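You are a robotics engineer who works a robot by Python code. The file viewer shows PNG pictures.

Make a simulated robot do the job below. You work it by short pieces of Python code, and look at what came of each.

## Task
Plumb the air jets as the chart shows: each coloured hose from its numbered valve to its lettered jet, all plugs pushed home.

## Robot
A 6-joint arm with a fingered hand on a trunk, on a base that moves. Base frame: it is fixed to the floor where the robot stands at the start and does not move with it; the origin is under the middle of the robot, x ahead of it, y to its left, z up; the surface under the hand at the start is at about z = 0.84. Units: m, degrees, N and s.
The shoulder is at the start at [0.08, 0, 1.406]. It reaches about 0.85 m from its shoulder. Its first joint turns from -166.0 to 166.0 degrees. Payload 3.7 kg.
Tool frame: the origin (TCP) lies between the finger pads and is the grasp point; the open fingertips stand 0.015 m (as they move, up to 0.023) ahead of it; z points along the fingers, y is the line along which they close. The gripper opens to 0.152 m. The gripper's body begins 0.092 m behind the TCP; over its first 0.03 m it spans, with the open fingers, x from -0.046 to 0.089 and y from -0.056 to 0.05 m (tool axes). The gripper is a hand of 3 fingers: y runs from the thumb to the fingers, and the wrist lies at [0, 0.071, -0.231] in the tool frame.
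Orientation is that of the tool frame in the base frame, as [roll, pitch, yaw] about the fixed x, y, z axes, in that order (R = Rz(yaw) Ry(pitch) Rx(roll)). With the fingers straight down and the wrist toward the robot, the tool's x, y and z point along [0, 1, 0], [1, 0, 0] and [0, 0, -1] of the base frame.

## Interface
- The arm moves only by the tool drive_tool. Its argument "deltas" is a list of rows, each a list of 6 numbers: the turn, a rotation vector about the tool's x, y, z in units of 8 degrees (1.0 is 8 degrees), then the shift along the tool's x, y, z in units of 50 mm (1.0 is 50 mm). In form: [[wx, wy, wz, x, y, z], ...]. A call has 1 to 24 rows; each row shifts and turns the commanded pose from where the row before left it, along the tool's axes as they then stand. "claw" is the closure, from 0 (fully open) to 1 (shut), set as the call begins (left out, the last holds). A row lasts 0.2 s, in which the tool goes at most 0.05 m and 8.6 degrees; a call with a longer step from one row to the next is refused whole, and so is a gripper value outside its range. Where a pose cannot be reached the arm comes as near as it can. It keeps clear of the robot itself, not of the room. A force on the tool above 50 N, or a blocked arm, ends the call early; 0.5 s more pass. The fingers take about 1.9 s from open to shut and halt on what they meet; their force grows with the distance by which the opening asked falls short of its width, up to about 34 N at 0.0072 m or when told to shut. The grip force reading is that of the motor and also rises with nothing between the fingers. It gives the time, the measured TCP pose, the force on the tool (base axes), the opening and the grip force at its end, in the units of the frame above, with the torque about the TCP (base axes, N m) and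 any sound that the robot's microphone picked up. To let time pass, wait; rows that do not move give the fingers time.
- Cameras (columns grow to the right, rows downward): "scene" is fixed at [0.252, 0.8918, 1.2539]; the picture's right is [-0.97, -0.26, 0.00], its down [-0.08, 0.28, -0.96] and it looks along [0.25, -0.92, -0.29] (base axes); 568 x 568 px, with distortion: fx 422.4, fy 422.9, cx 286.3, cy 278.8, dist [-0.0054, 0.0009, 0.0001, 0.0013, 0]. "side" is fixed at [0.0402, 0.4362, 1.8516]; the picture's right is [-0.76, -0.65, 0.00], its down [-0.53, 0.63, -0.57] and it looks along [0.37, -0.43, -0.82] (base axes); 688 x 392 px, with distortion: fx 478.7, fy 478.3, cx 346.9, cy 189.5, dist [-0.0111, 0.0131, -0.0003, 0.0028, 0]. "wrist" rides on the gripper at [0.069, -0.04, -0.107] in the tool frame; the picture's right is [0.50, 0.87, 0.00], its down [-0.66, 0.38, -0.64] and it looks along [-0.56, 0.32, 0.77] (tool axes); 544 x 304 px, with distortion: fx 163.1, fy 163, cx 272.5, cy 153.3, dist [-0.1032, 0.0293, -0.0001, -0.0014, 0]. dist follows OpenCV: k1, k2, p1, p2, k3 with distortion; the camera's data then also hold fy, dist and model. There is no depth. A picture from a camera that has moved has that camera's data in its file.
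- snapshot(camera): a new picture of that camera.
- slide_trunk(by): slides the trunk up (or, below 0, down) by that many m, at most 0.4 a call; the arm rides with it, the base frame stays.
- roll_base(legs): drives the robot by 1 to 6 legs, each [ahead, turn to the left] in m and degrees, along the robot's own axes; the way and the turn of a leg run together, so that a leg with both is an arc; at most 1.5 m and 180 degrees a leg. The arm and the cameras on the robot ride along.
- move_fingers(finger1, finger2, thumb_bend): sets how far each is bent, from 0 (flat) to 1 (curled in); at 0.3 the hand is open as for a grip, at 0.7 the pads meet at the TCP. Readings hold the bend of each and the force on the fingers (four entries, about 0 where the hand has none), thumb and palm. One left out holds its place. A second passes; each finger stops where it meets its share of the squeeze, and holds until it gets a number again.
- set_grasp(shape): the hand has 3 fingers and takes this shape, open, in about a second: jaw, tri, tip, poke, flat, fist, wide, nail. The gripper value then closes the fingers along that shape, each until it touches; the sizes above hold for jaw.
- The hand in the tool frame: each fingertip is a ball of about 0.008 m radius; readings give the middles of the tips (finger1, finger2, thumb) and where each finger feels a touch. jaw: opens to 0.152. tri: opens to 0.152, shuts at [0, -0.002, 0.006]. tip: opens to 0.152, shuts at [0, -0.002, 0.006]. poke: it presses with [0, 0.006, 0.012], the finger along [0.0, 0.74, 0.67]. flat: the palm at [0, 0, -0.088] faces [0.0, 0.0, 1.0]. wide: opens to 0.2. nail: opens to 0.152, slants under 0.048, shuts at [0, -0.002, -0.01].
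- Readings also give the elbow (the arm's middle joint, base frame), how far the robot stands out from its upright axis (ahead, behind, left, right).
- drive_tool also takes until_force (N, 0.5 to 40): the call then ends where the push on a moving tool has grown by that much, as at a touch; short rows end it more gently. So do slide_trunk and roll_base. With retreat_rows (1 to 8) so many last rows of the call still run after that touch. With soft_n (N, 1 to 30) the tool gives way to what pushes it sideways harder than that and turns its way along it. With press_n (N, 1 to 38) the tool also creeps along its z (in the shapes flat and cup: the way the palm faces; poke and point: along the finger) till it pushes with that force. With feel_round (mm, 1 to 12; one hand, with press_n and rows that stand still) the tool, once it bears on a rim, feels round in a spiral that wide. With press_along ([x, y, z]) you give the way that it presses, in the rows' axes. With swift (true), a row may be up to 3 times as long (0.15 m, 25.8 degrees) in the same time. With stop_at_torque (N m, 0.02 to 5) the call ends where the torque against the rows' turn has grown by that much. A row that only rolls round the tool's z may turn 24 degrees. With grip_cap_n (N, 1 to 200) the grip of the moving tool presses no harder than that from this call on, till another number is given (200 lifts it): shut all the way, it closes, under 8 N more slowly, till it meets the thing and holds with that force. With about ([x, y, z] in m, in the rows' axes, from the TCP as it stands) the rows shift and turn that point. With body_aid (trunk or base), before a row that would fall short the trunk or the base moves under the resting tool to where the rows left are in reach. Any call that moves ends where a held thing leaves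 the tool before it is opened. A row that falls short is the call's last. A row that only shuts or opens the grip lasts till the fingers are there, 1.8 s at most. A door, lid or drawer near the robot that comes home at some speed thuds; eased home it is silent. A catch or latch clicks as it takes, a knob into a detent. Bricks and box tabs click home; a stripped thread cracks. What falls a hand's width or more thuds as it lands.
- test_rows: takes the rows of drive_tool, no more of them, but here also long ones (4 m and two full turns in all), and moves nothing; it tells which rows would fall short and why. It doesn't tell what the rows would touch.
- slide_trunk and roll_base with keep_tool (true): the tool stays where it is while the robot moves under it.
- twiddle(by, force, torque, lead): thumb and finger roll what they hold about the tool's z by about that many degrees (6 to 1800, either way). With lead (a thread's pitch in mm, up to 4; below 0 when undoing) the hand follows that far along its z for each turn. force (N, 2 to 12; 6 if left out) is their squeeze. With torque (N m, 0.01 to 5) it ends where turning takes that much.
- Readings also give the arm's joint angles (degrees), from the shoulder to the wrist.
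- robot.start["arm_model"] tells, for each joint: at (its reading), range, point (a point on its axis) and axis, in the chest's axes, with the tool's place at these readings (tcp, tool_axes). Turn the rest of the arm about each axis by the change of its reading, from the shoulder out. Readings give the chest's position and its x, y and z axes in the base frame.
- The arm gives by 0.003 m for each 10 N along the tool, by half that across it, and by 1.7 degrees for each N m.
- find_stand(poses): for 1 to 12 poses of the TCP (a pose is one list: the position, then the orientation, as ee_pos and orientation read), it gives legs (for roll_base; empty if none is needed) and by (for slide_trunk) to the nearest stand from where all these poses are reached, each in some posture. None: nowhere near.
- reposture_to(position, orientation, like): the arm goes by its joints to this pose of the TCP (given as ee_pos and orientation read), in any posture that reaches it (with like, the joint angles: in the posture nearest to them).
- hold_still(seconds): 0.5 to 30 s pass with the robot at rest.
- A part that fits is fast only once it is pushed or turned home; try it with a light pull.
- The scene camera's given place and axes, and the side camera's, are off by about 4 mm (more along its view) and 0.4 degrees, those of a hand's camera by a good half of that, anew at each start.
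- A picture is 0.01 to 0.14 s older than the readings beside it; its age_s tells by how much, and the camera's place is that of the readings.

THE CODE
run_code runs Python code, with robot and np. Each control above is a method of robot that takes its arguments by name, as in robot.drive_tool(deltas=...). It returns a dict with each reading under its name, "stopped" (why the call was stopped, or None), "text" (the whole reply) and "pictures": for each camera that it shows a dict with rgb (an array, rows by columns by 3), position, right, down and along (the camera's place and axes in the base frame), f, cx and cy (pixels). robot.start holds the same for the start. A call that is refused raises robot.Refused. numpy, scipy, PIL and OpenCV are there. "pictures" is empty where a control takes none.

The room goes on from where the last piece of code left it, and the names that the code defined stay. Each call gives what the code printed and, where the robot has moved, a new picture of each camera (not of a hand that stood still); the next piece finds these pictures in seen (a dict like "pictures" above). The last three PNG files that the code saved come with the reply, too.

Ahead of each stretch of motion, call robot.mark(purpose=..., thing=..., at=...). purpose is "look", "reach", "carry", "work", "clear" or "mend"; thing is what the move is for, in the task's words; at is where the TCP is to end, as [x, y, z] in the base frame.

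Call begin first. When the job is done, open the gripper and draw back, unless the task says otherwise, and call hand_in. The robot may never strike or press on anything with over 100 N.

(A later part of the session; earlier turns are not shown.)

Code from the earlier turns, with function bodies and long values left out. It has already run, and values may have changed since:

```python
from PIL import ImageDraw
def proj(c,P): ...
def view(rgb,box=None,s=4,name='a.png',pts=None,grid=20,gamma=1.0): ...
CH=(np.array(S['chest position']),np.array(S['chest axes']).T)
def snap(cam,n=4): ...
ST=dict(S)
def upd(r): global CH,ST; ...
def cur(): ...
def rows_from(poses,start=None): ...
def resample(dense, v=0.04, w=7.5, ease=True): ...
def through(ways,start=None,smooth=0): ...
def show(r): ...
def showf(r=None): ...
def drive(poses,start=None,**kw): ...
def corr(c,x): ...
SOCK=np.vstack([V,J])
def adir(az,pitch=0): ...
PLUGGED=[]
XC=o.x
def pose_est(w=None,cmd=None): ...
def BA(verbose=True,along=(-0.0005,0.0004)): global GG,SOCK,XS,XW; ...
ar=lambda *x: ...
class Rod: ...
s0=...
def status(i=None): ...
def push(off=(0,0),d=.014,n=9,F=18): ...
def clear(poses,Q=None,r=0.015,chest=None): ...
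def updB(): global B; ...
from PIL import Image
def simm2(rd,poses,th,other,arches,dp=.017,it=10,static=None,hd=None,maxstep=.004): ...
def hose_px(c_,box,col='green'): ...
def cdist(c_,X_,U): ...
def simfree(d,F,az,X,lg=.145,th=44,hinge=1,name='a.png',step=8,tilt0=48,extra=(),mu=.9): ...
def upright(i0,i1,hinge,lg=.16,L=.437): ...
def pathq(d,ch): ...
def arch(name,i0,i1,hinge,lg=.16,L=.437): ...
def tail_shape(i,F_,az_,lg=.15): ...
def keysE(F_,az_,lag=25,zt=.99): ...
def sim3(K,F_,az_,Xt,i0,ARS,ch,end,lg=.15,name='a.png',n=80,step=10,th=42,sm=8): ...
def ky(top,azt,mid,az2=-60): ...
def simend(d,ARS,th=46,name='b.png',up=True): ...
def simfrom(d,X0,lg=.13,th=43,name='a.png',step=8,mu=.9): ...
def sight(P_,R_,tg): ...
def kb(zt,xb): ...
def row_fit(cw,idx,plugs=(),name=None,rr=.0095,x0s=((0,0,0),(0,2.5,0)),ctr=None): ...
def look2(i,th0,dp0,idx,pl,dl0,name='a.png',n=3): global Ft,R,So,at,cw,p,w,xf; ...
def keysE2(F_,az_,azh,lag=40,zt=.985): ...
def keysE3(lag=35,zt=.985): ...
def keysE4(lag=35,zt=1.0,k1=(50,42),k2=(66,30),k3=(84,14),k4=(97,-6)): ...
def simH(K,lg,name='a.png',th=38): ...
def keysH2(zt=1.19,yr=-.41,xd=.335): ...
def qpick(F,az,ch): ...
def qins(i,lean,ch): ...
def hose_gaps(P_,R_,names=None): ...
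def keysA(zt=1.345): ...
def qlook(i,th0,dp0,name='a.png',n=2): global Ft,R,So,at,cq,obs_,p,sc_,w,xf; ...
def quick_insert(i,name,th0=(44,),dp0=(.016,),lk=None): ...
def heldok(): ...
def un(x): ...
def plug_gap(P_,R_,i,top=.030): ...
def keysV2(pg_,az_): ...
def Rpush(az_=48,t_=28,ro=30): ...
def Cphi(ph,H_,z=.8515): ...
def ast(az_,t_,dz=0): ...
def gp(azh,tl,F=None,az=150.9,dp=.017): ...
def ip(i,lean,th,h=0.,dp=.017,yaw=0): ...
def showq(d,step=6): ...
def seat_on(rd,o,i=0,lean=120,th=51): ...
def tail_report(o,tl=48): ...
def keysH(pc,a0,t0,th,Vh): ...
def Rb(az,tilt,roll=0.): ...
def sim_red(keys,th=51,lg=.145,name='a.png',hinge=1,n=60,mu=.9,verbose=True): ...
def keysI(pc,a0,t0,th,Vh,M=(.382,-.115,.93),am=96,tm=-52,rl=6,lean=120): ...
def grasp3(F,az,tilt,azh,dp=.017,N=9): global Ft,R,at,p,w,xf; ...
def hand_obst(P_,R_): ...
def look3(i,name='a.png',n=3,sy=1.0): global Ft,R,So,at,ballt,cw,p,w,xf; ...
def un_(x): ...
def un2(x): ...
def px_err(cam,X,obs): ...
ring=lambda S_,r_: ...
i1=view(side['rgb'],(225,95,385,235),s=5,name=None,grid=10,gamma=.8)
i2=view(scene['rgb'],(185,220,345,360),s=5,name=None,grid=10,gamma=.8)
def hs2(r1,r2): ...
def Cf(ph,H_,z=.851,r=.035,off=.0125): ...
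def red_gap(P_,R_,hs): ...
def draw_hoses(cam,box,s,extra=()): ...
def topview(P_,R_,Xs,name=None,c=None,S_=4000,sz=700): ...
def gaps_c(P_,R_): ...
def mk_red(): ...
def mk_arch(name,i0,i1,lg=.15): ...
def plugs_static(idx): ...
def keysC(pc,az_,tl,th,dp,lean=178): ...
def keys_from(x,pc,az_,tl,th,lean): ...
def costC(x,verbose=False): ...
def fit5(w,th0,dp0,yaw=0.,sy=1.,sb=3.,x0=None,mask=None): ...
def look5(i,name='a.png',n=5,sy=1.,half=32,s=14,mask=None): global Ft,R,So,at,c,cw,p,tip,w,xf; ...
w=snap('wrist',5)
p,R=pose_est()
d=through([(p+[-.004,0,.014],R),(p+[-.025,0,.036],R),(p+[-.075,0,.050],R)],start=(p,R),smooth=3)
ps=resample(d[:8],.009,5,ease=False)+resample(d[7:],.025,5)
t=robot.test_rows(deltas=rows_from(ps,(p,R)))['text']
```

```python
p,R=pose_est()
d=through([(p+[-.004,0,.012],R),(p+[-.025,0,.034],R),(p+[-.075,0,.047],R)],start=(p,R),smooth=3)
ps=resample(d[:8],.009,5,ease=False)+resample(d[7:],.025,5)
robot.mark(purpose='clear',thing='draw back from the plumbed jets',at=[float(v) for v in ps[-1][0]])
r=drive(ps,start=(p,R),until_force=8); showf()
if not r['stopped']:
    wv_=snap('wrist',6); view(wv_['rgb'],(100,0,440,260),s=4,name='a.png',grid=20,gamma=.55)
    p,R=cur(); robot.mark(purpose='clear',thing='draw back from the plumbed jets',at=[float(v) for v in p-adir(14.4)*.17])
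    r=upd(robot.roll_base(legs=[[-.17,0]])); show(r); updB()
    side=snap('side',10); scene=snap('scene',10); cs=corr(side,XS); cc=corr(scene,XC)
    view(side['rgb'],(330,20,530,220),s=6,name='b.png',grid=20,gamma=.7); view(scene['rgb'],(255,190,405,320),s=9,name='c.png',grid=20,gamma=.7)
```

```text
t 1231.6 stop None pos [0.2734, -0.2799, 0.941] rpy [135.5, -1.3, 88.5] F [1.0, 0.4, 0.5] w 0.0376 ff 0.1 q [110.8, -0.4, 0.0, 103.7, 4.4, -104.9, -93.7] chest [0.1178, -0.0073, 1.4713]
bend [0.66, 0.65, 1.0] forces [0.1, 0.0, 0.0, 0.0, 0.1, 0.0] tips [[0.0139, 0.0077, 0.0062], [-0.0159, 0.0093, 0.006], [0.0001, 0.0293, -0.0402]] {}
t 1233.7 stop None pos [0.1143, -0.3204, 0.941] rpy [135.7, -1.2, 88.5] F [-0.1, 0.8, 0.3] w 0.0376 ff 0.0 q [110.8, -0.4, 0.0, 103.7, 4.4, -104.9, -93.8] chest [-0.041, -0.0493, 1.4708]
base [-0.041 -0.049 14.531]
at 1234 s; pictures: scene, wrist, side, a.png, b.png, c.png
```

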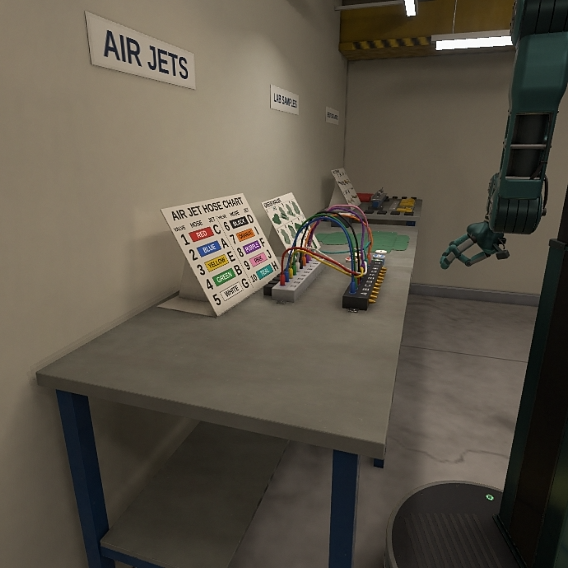

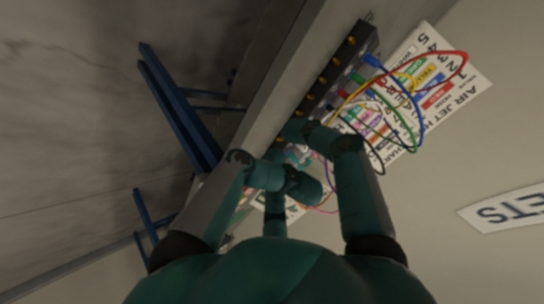

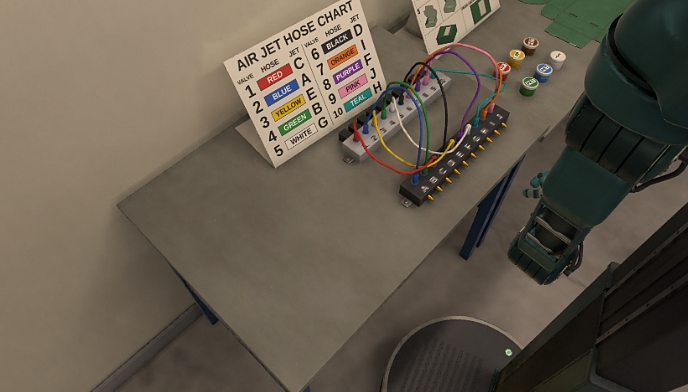

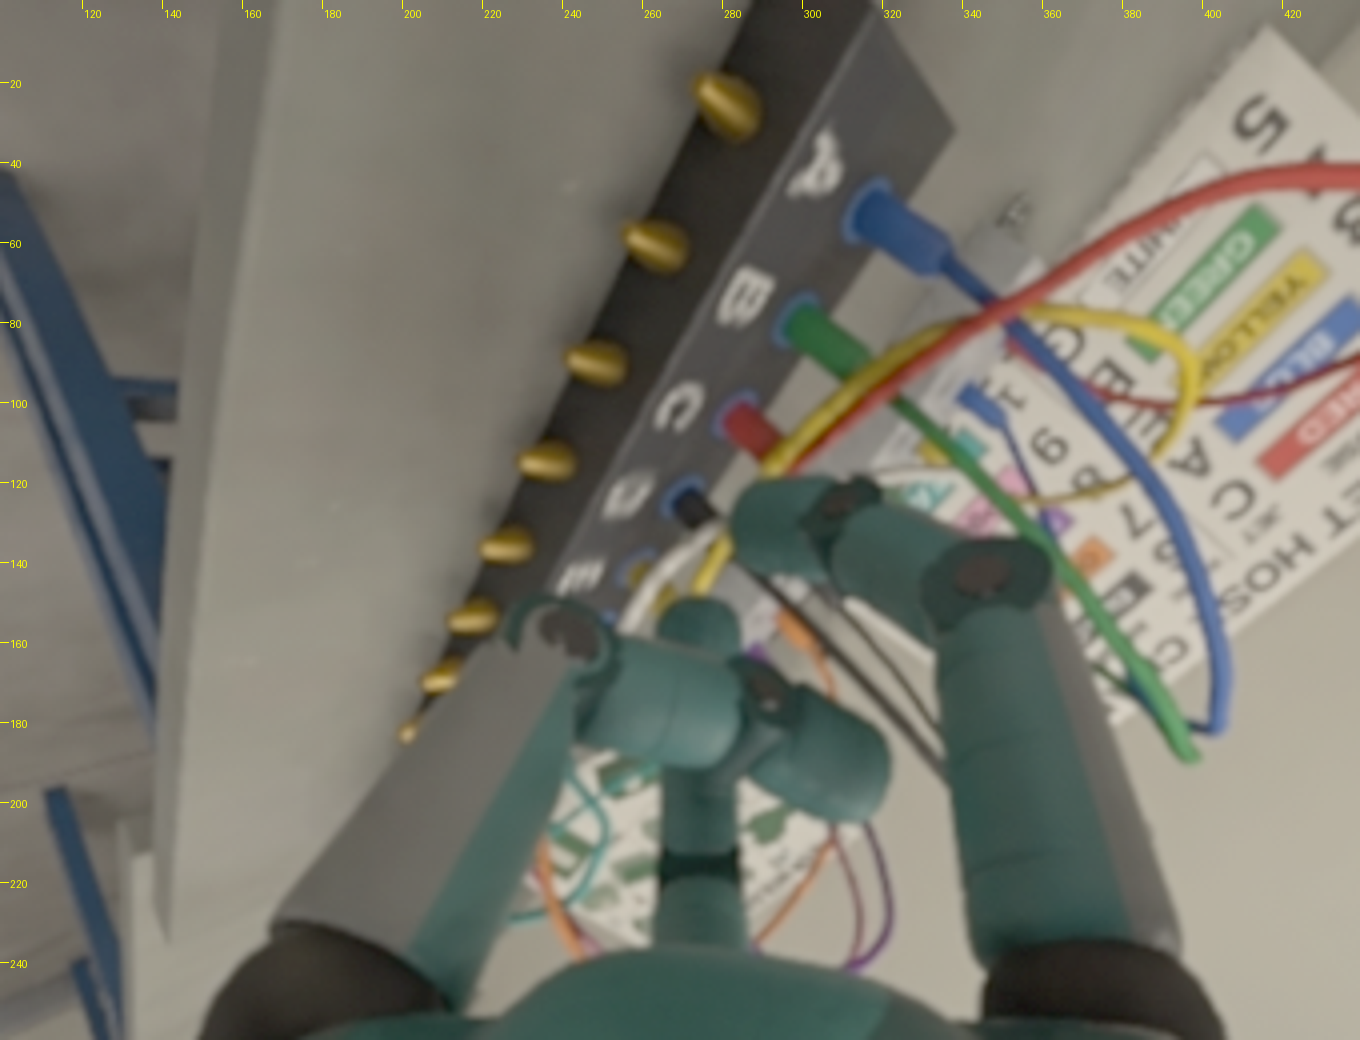

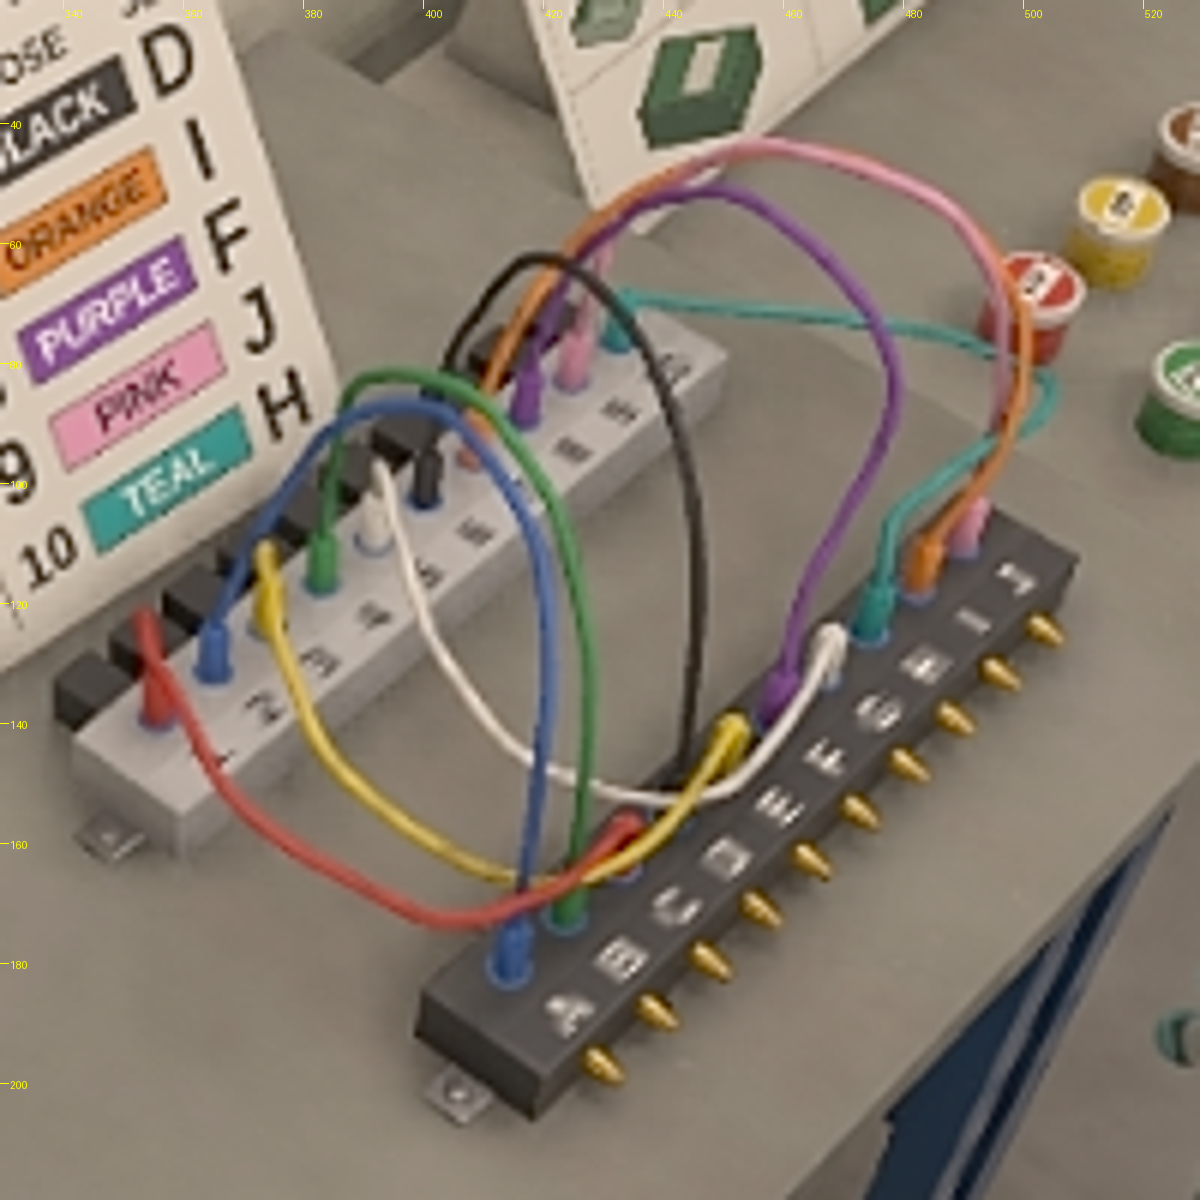

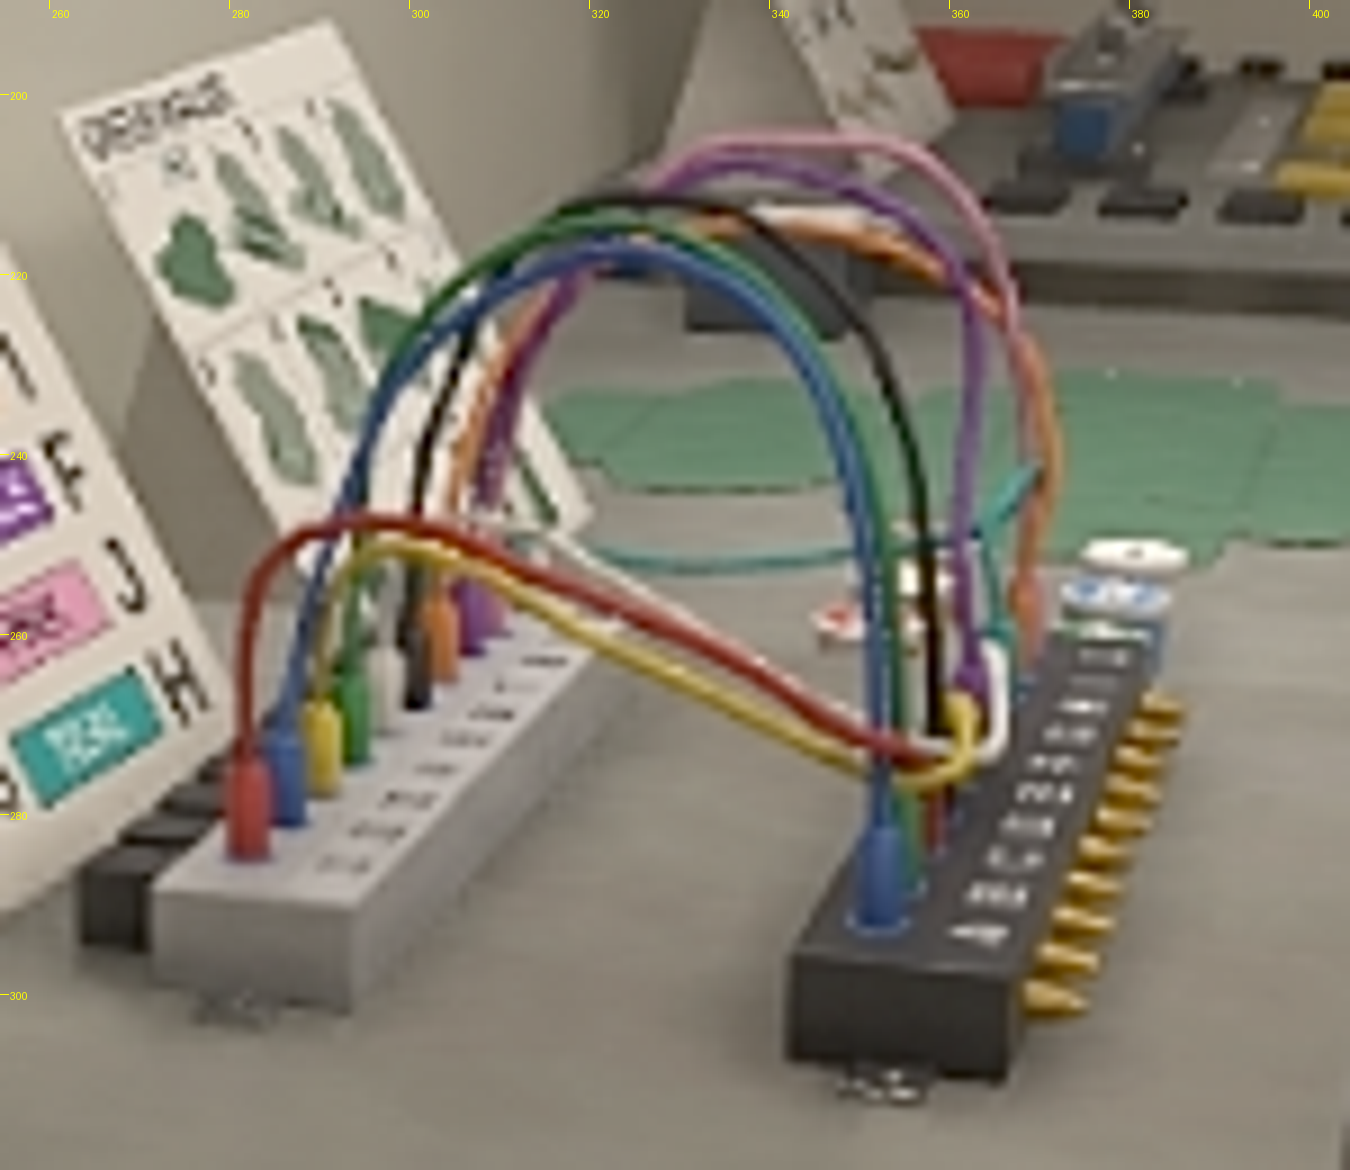

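```python
robot.mark(purpose='clear',thing='open the hand, clear of the table',at=[float(v) for v in cur()[0]])
r=upd(robot.set_grasp(shape='jaw')); show(r)
side=snap('side',16); scene=snap('scene',10); cs=corr(side,XS); cc=corr(scene,XC)
names='1 2 3 4 5 6 7 8 9 10 A B C D E F G H I J'.split()
W=Image.new('RGB',(10*150,2*300),'black'); W2=Image.new('RGB',(1500,1200),'black')
for i in range(20):
    u=proj(cs,SOCK[i]+[0,0,.012])[0]; box=(int(u[0]-7),int(u[1]-10),int(u[0]+8),int(u[1]+10)); s=20
    im=view(side['rgb'],box,s,None,grid=0,gamma=.65); dr=ImageDraw.Draw(im)
    for q_ in proj(cs,ring(SOCK[i],.0065)[::2]): X=(q_[0]+.5-box[0])*s; Y=(q_[1]+.5-box[1])*s; dr.ellipse([X-1.5,Y-1.5,X+1.5,Y+1.5],fill=(0,255,255))
    q_=proj(cs,SOCK[i]+[0,0,.03])[0]; X=(q_[0]+.5-box[0])*s; Y=(q_[1]+.5-box[1])*s; dr.line([X-8,Y,X+8,Y],fill=(255,0,255),width=2); dr.text((4,4),names[i],fill=(255,255,0))
    W2.paste(im.resize((225,300)),((i%5)*300+30,(i//5)*300))
W2.save('a.png')
s0=robot.start['pictures']
i1=view(s0['side']['rgb'],None,1.2,None,grid=0); i2=view(side['rgb'],None,1.2,None,grid=0); i3=view(s0['scene']['rgb'],(0,120,480,480),1.72,None,grid=0); i4=view(scene['rgb'],(0,120,480,480),1.72,None,grid=0)
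W=Image.new('RGB',(i1.width*2,i1.height+i3.height)); W.paste(i1,(0,0)); W.paste(i2,(i1.width,0)); W.paste(i3,(0,i1.height)); W.paste(i4,(i1.width,i1.height)); W.save('b.png')
w=snap('wrist',12); view(w['rgb'],(230,10,470,260),s=5.5,name='c.png',grid=0,gamma=.6)
```

```text
t 1234.6 stop None pos [0.1143, -0.3204, 0.941] rpy [135.7, -1.2, 88.5] F [-0.3, 0.4, 0.0] w 0.0703 ff 0.0 q [110.8, -0.4, 0.0, 103.7, 4.4, -104.9, -93.7] chest [-0.0412, -0.0493, 1.4708]
Traceback (most recent call last):
  File "code696", line 9, in <module>
    for q_ in proj(cs,ring(SOCK[i],.0065)[::2]): X=(q_[0]+.5-box[0])*s; Y=(q_[1]+.5-box[1])*s; dr.ellipse([X-1.5,Y-1.5,X+1.5,Y+1.5],fill=(0,255,255))
                      ~~~~^^^^^^^^^^^^^^^
  File "code670", line 7, in <lambda>
    t=np.linspace(0,2*np.pi,40); ring=lambda S_,r_:S_+np.c_[np.cos(t),np.sin(t),0*t]*r_
                                                            ~~~~~~^^^
TypeError: ufunc 'cos' not supported for the input types, and the inputs could not be safely coerced to any supported types according to the casting rule ''safe''
at 1235 s; pictures: scene, wrist, side
```

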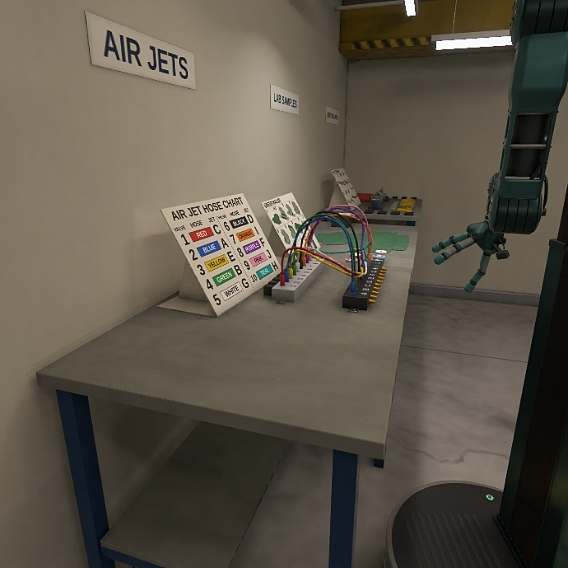

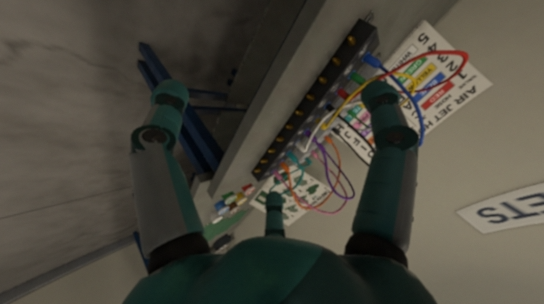

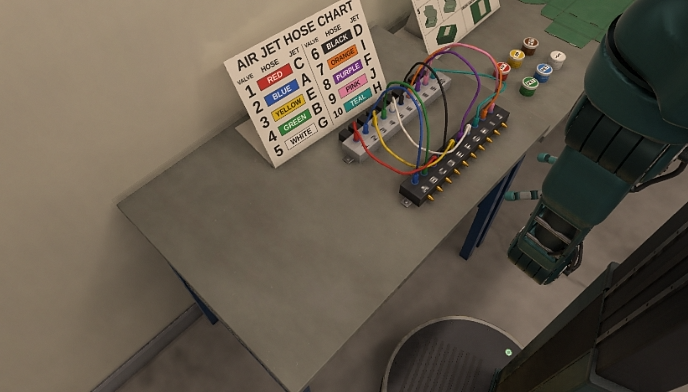

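```python
def ring(S_,r_): return np.array([S_+adir(a)*r_ for a in range(0,360,18)])
side=snap('side',16); cs=corr(side,XS)
W2=Image.new('RGB',(1500,1200),'black')
for i in range(20):
    u=proj(cs,SOCK[i]+[0,0,.012])[0]; box=(int(u[0]-9),int(u[1]-9),int(u[0]+10),int(u[1]+10)); s=15
    im=view(side['rgb'],box,s,None,grid=0,gamma=.65); dr=ImageDraw.Draw(im)
    for q_ in proj(cs,ring(SOCK[i],.0065)): X=(q_[0]+.5-box[0])*s; Y=(q_[1]+.5-box[1])*s; dr.ellipse([X-1.2,Y-1.2,X+1.2,Y+1.2],fill=(0,255,255))
    q_=proj(cs,SOCK[i]+[0,0,.03])[0]; X=(q_[0]+.5-box[0])*s; Y=(q_[1]+.5-box[1])*s; dr.line([X-8,Y,X+8,Y],fill=(255,0,255),width=2); dr.text((4,4),names[i],fill=(255,255,0))
    W2.paste(im,((i%5)*300,(i//5)*300))
W2.save('a.png')
s0=robot.start['pictures']
i1=view(s0['side']['rgb'],None,1.2,None,grid=0); i2=view(side['rgb'],None,1.2,None,grid=0); i3=view(s0['scene']['rgb'],(0,120,480,480),1.72,None,grid=0); i4=view(scene['rgb'],(0,120,480,480),1.72,None,grid=0)
W=Image.new('RGB',(i1.width*2,i1.height+i3.height)); W.paste(i1,(0,0)); W.paste(i2,(i1.width,0)); W.paste(i3,(0,i1.height)); W.paste(i4,(i1.width,i1.height)); W.save('b.png')
w=snap('wrist',12); view(w['rgb'],(240,10,420,200),s=7,name=None,grid=0,gamma=.6).rotate(-128,Image.BICUBIC,expand=True).save('c.png')
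```

```text
at 1235 s; pictures: a.png, b.png, c.png
```

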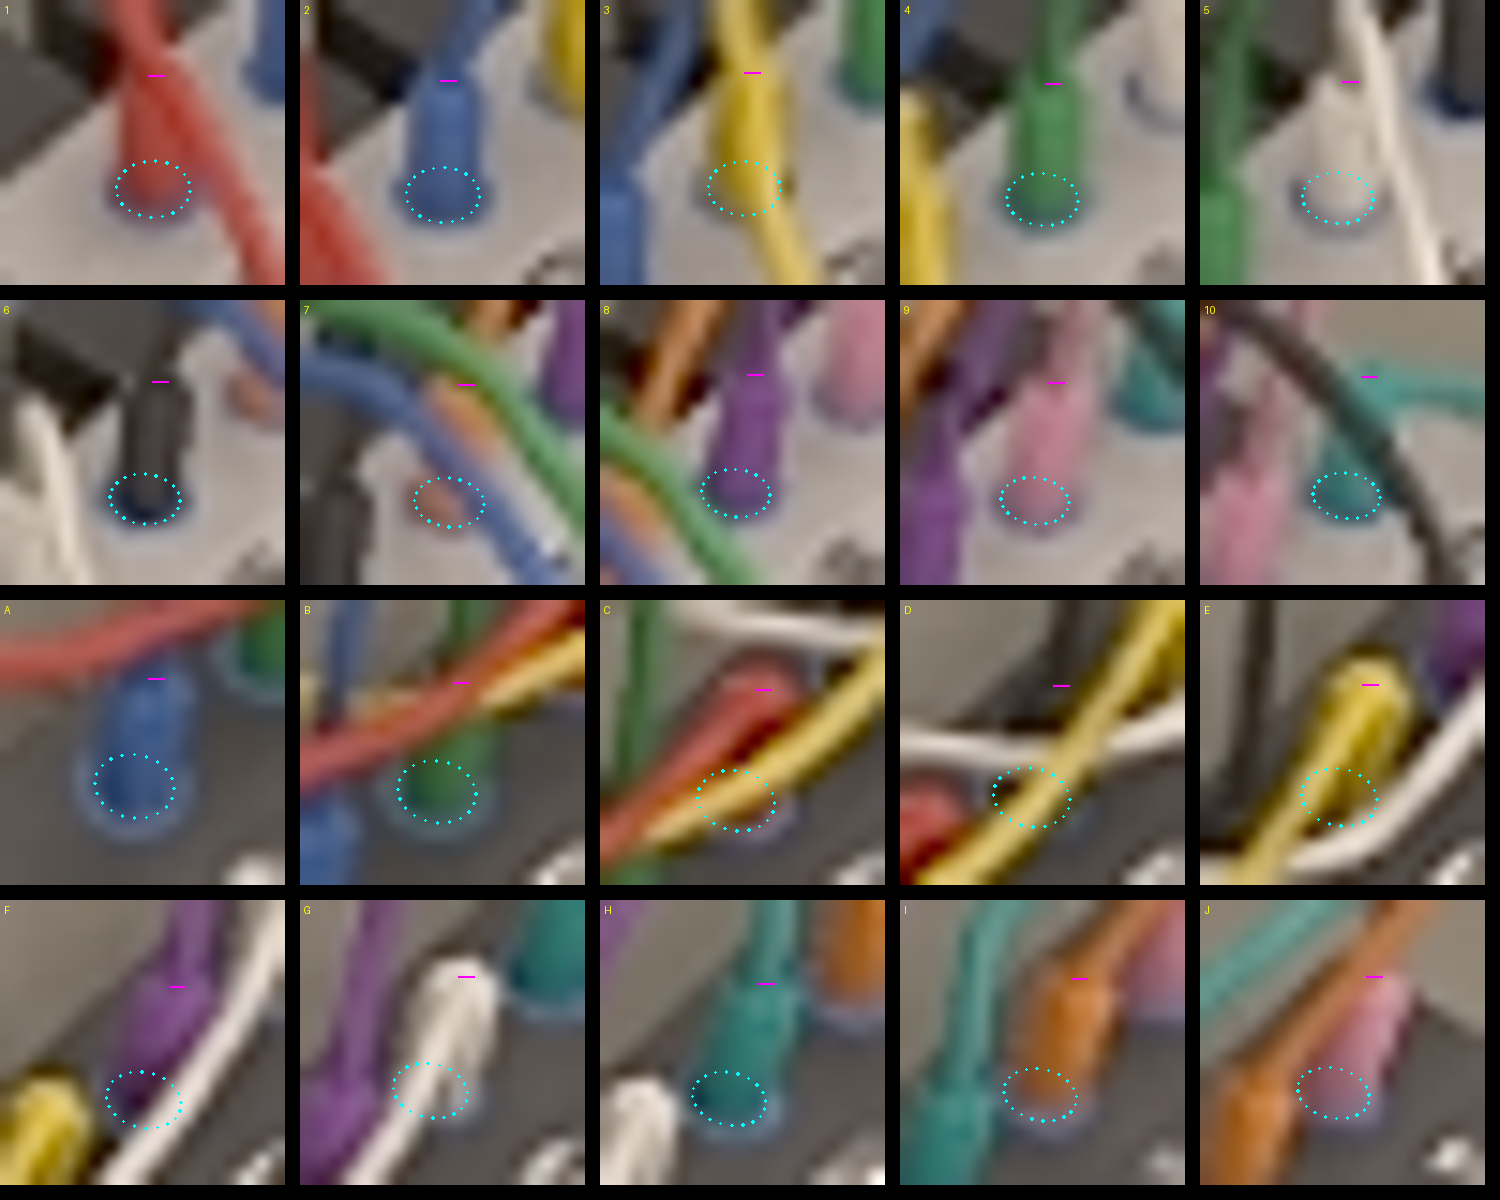

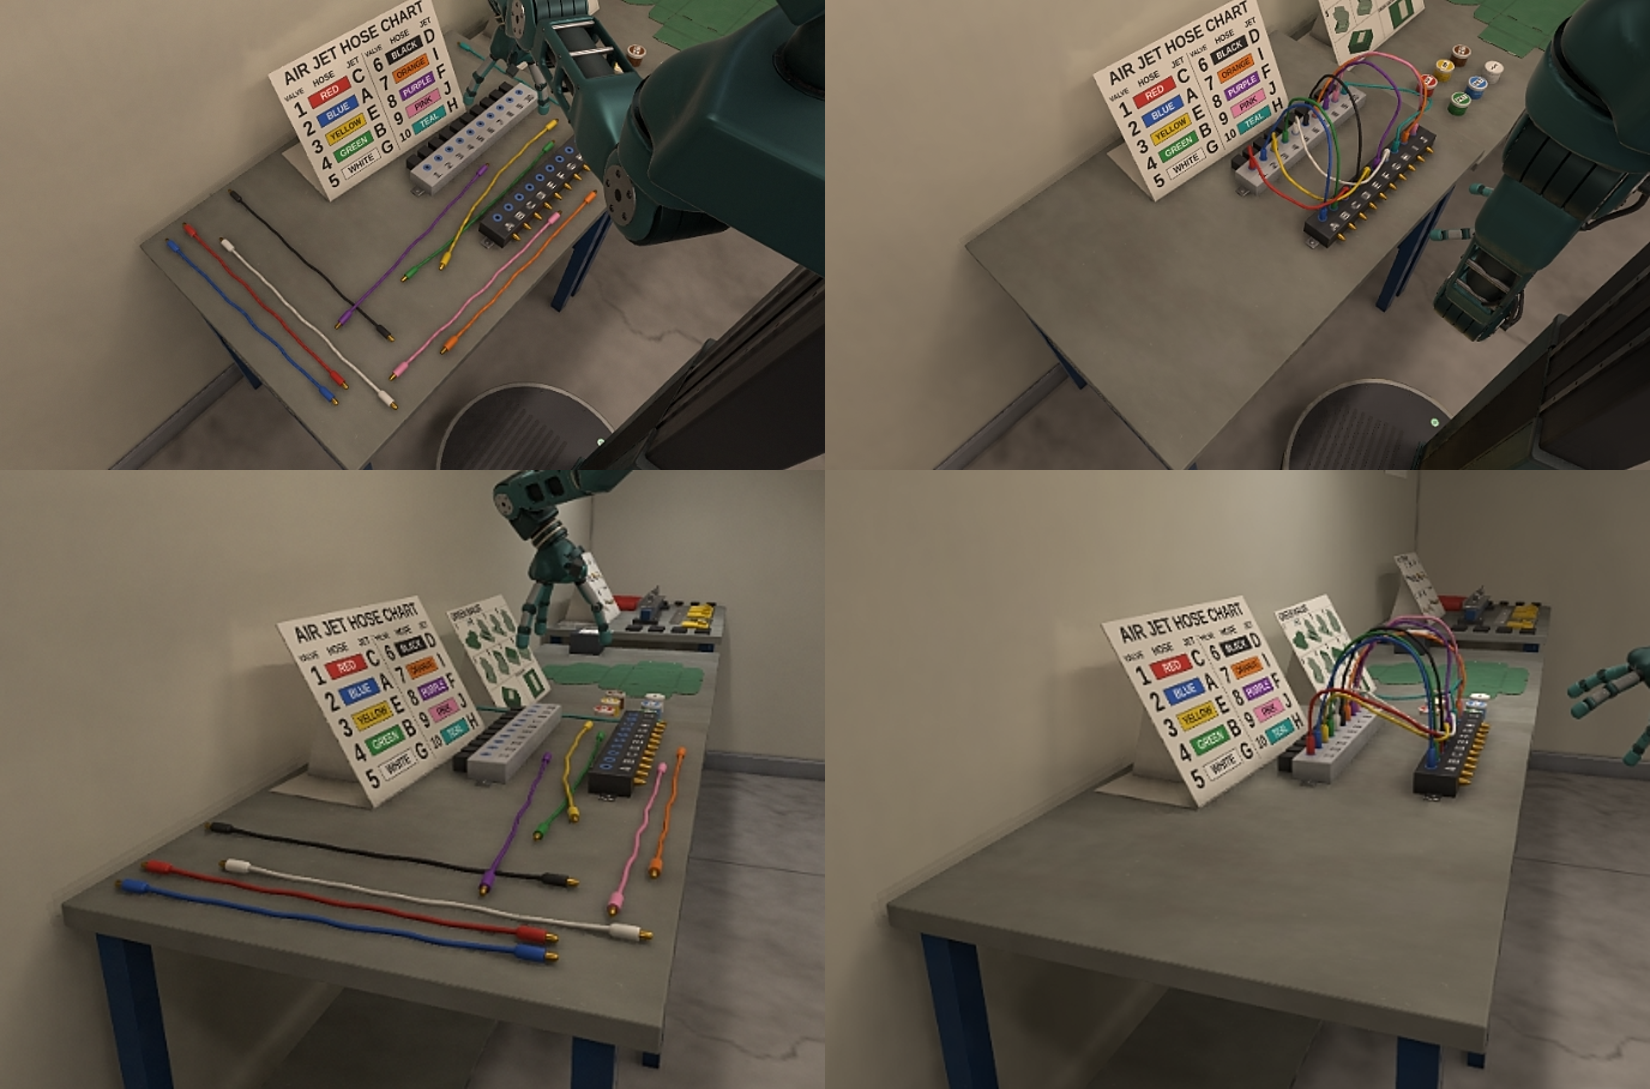

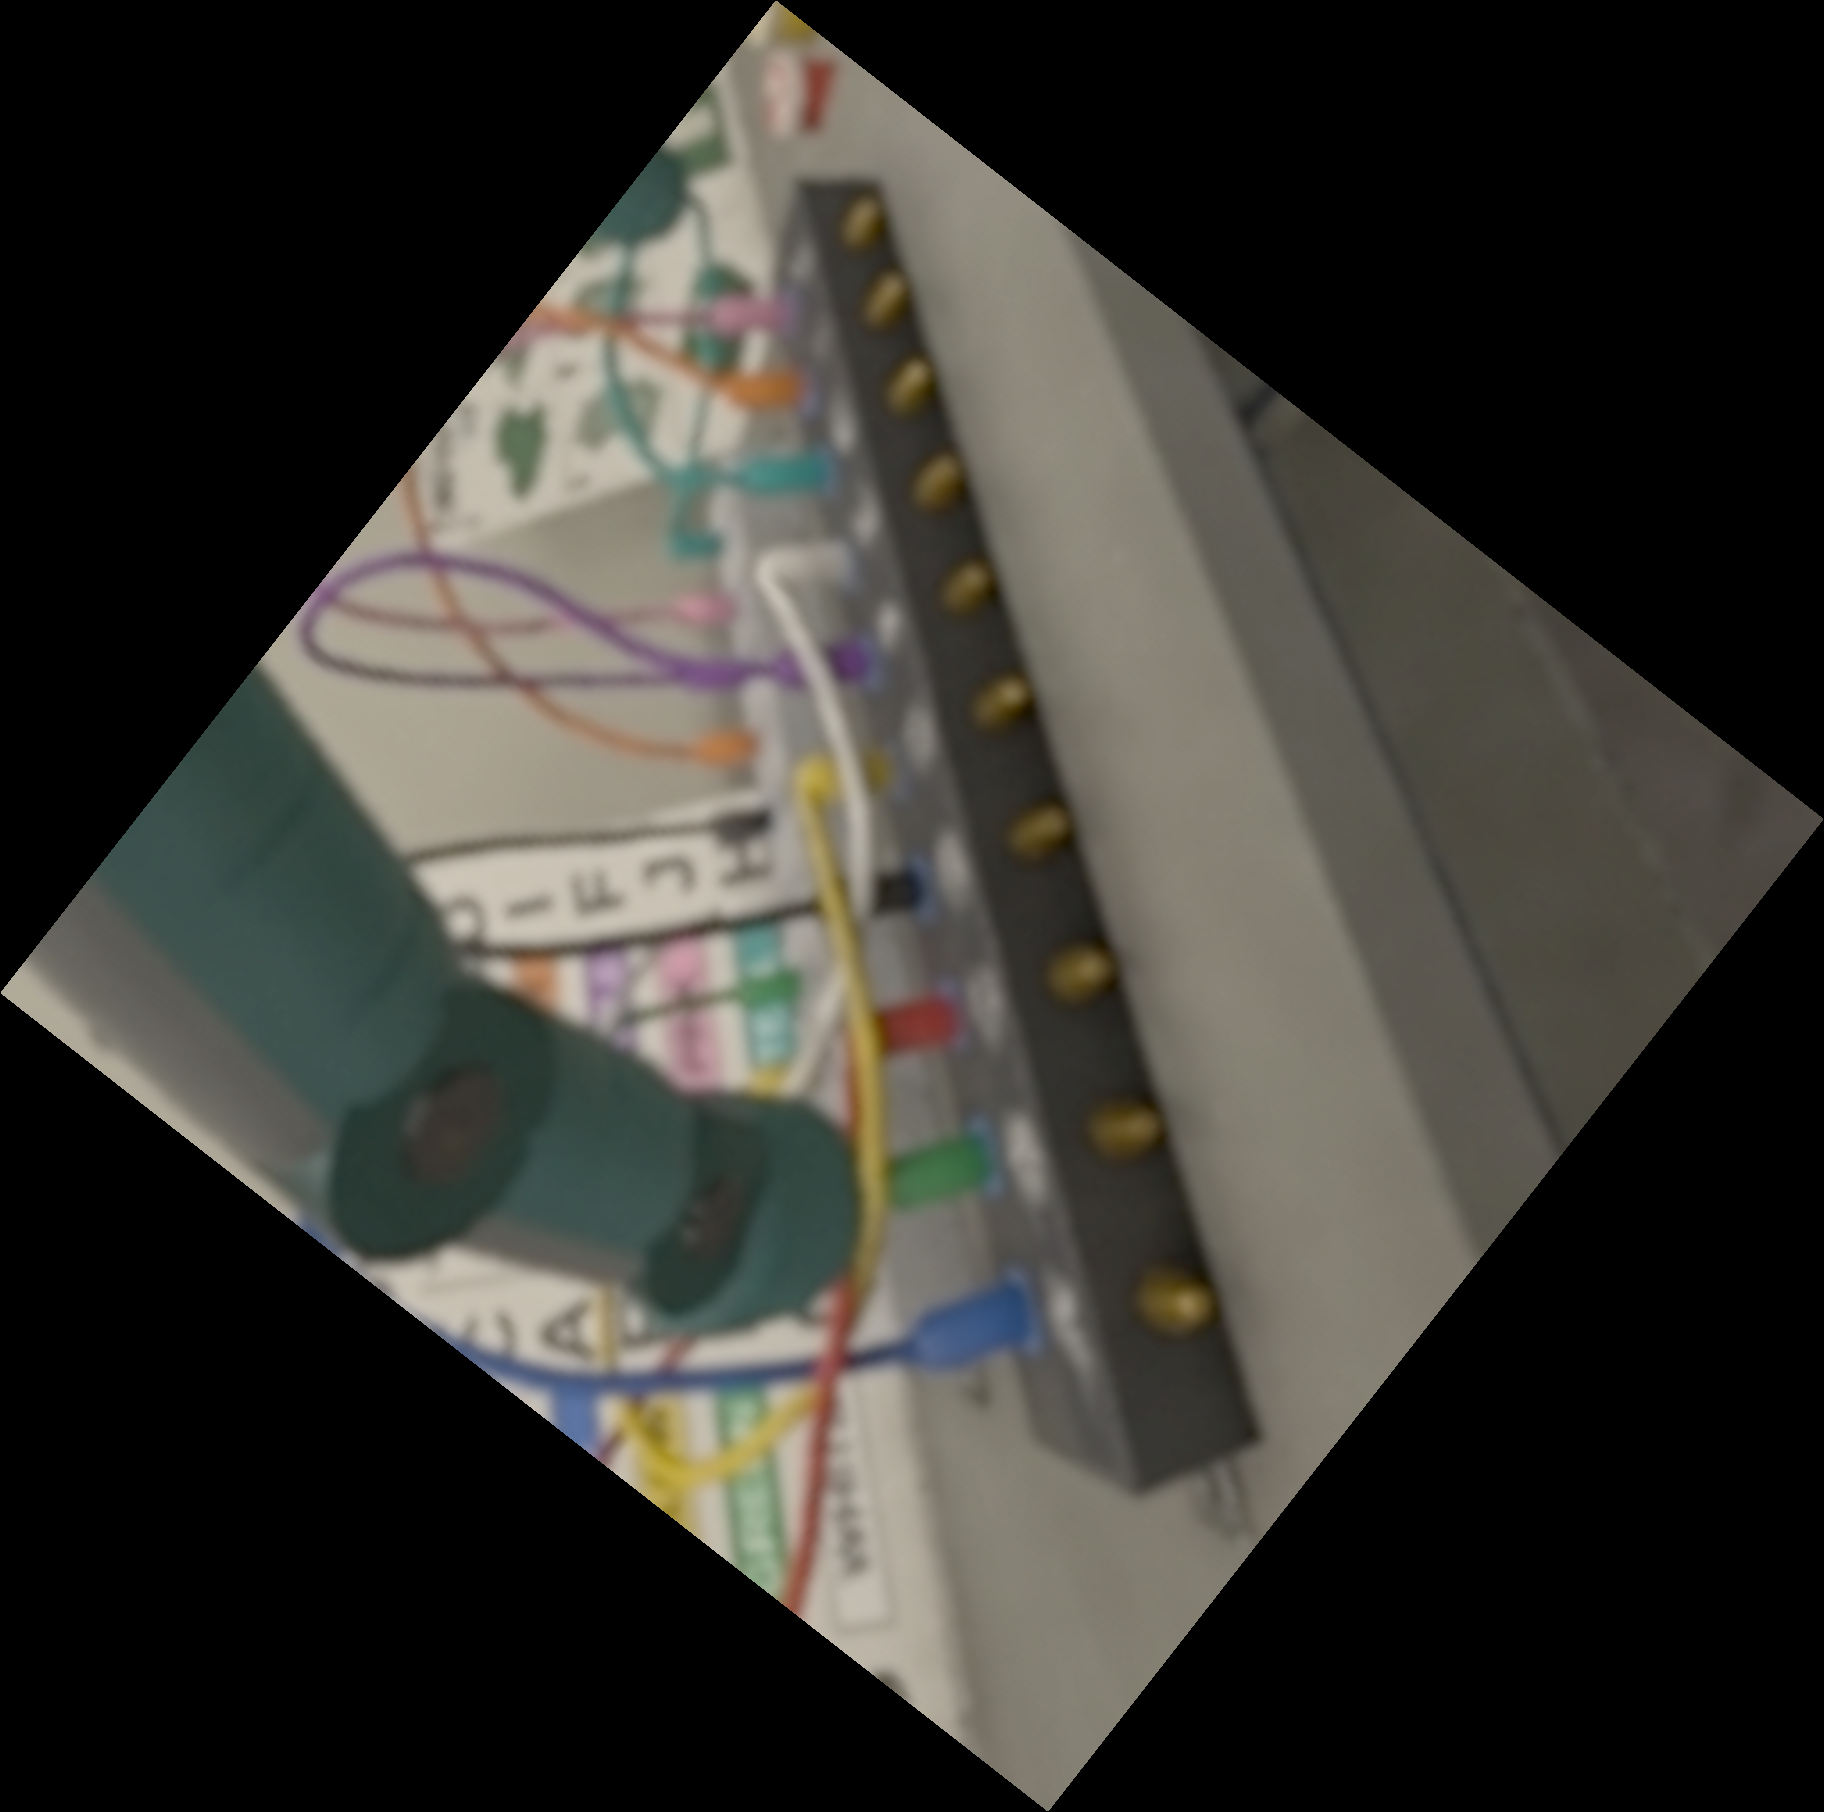

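Request:
hand_in()

```text
Handed in.
```

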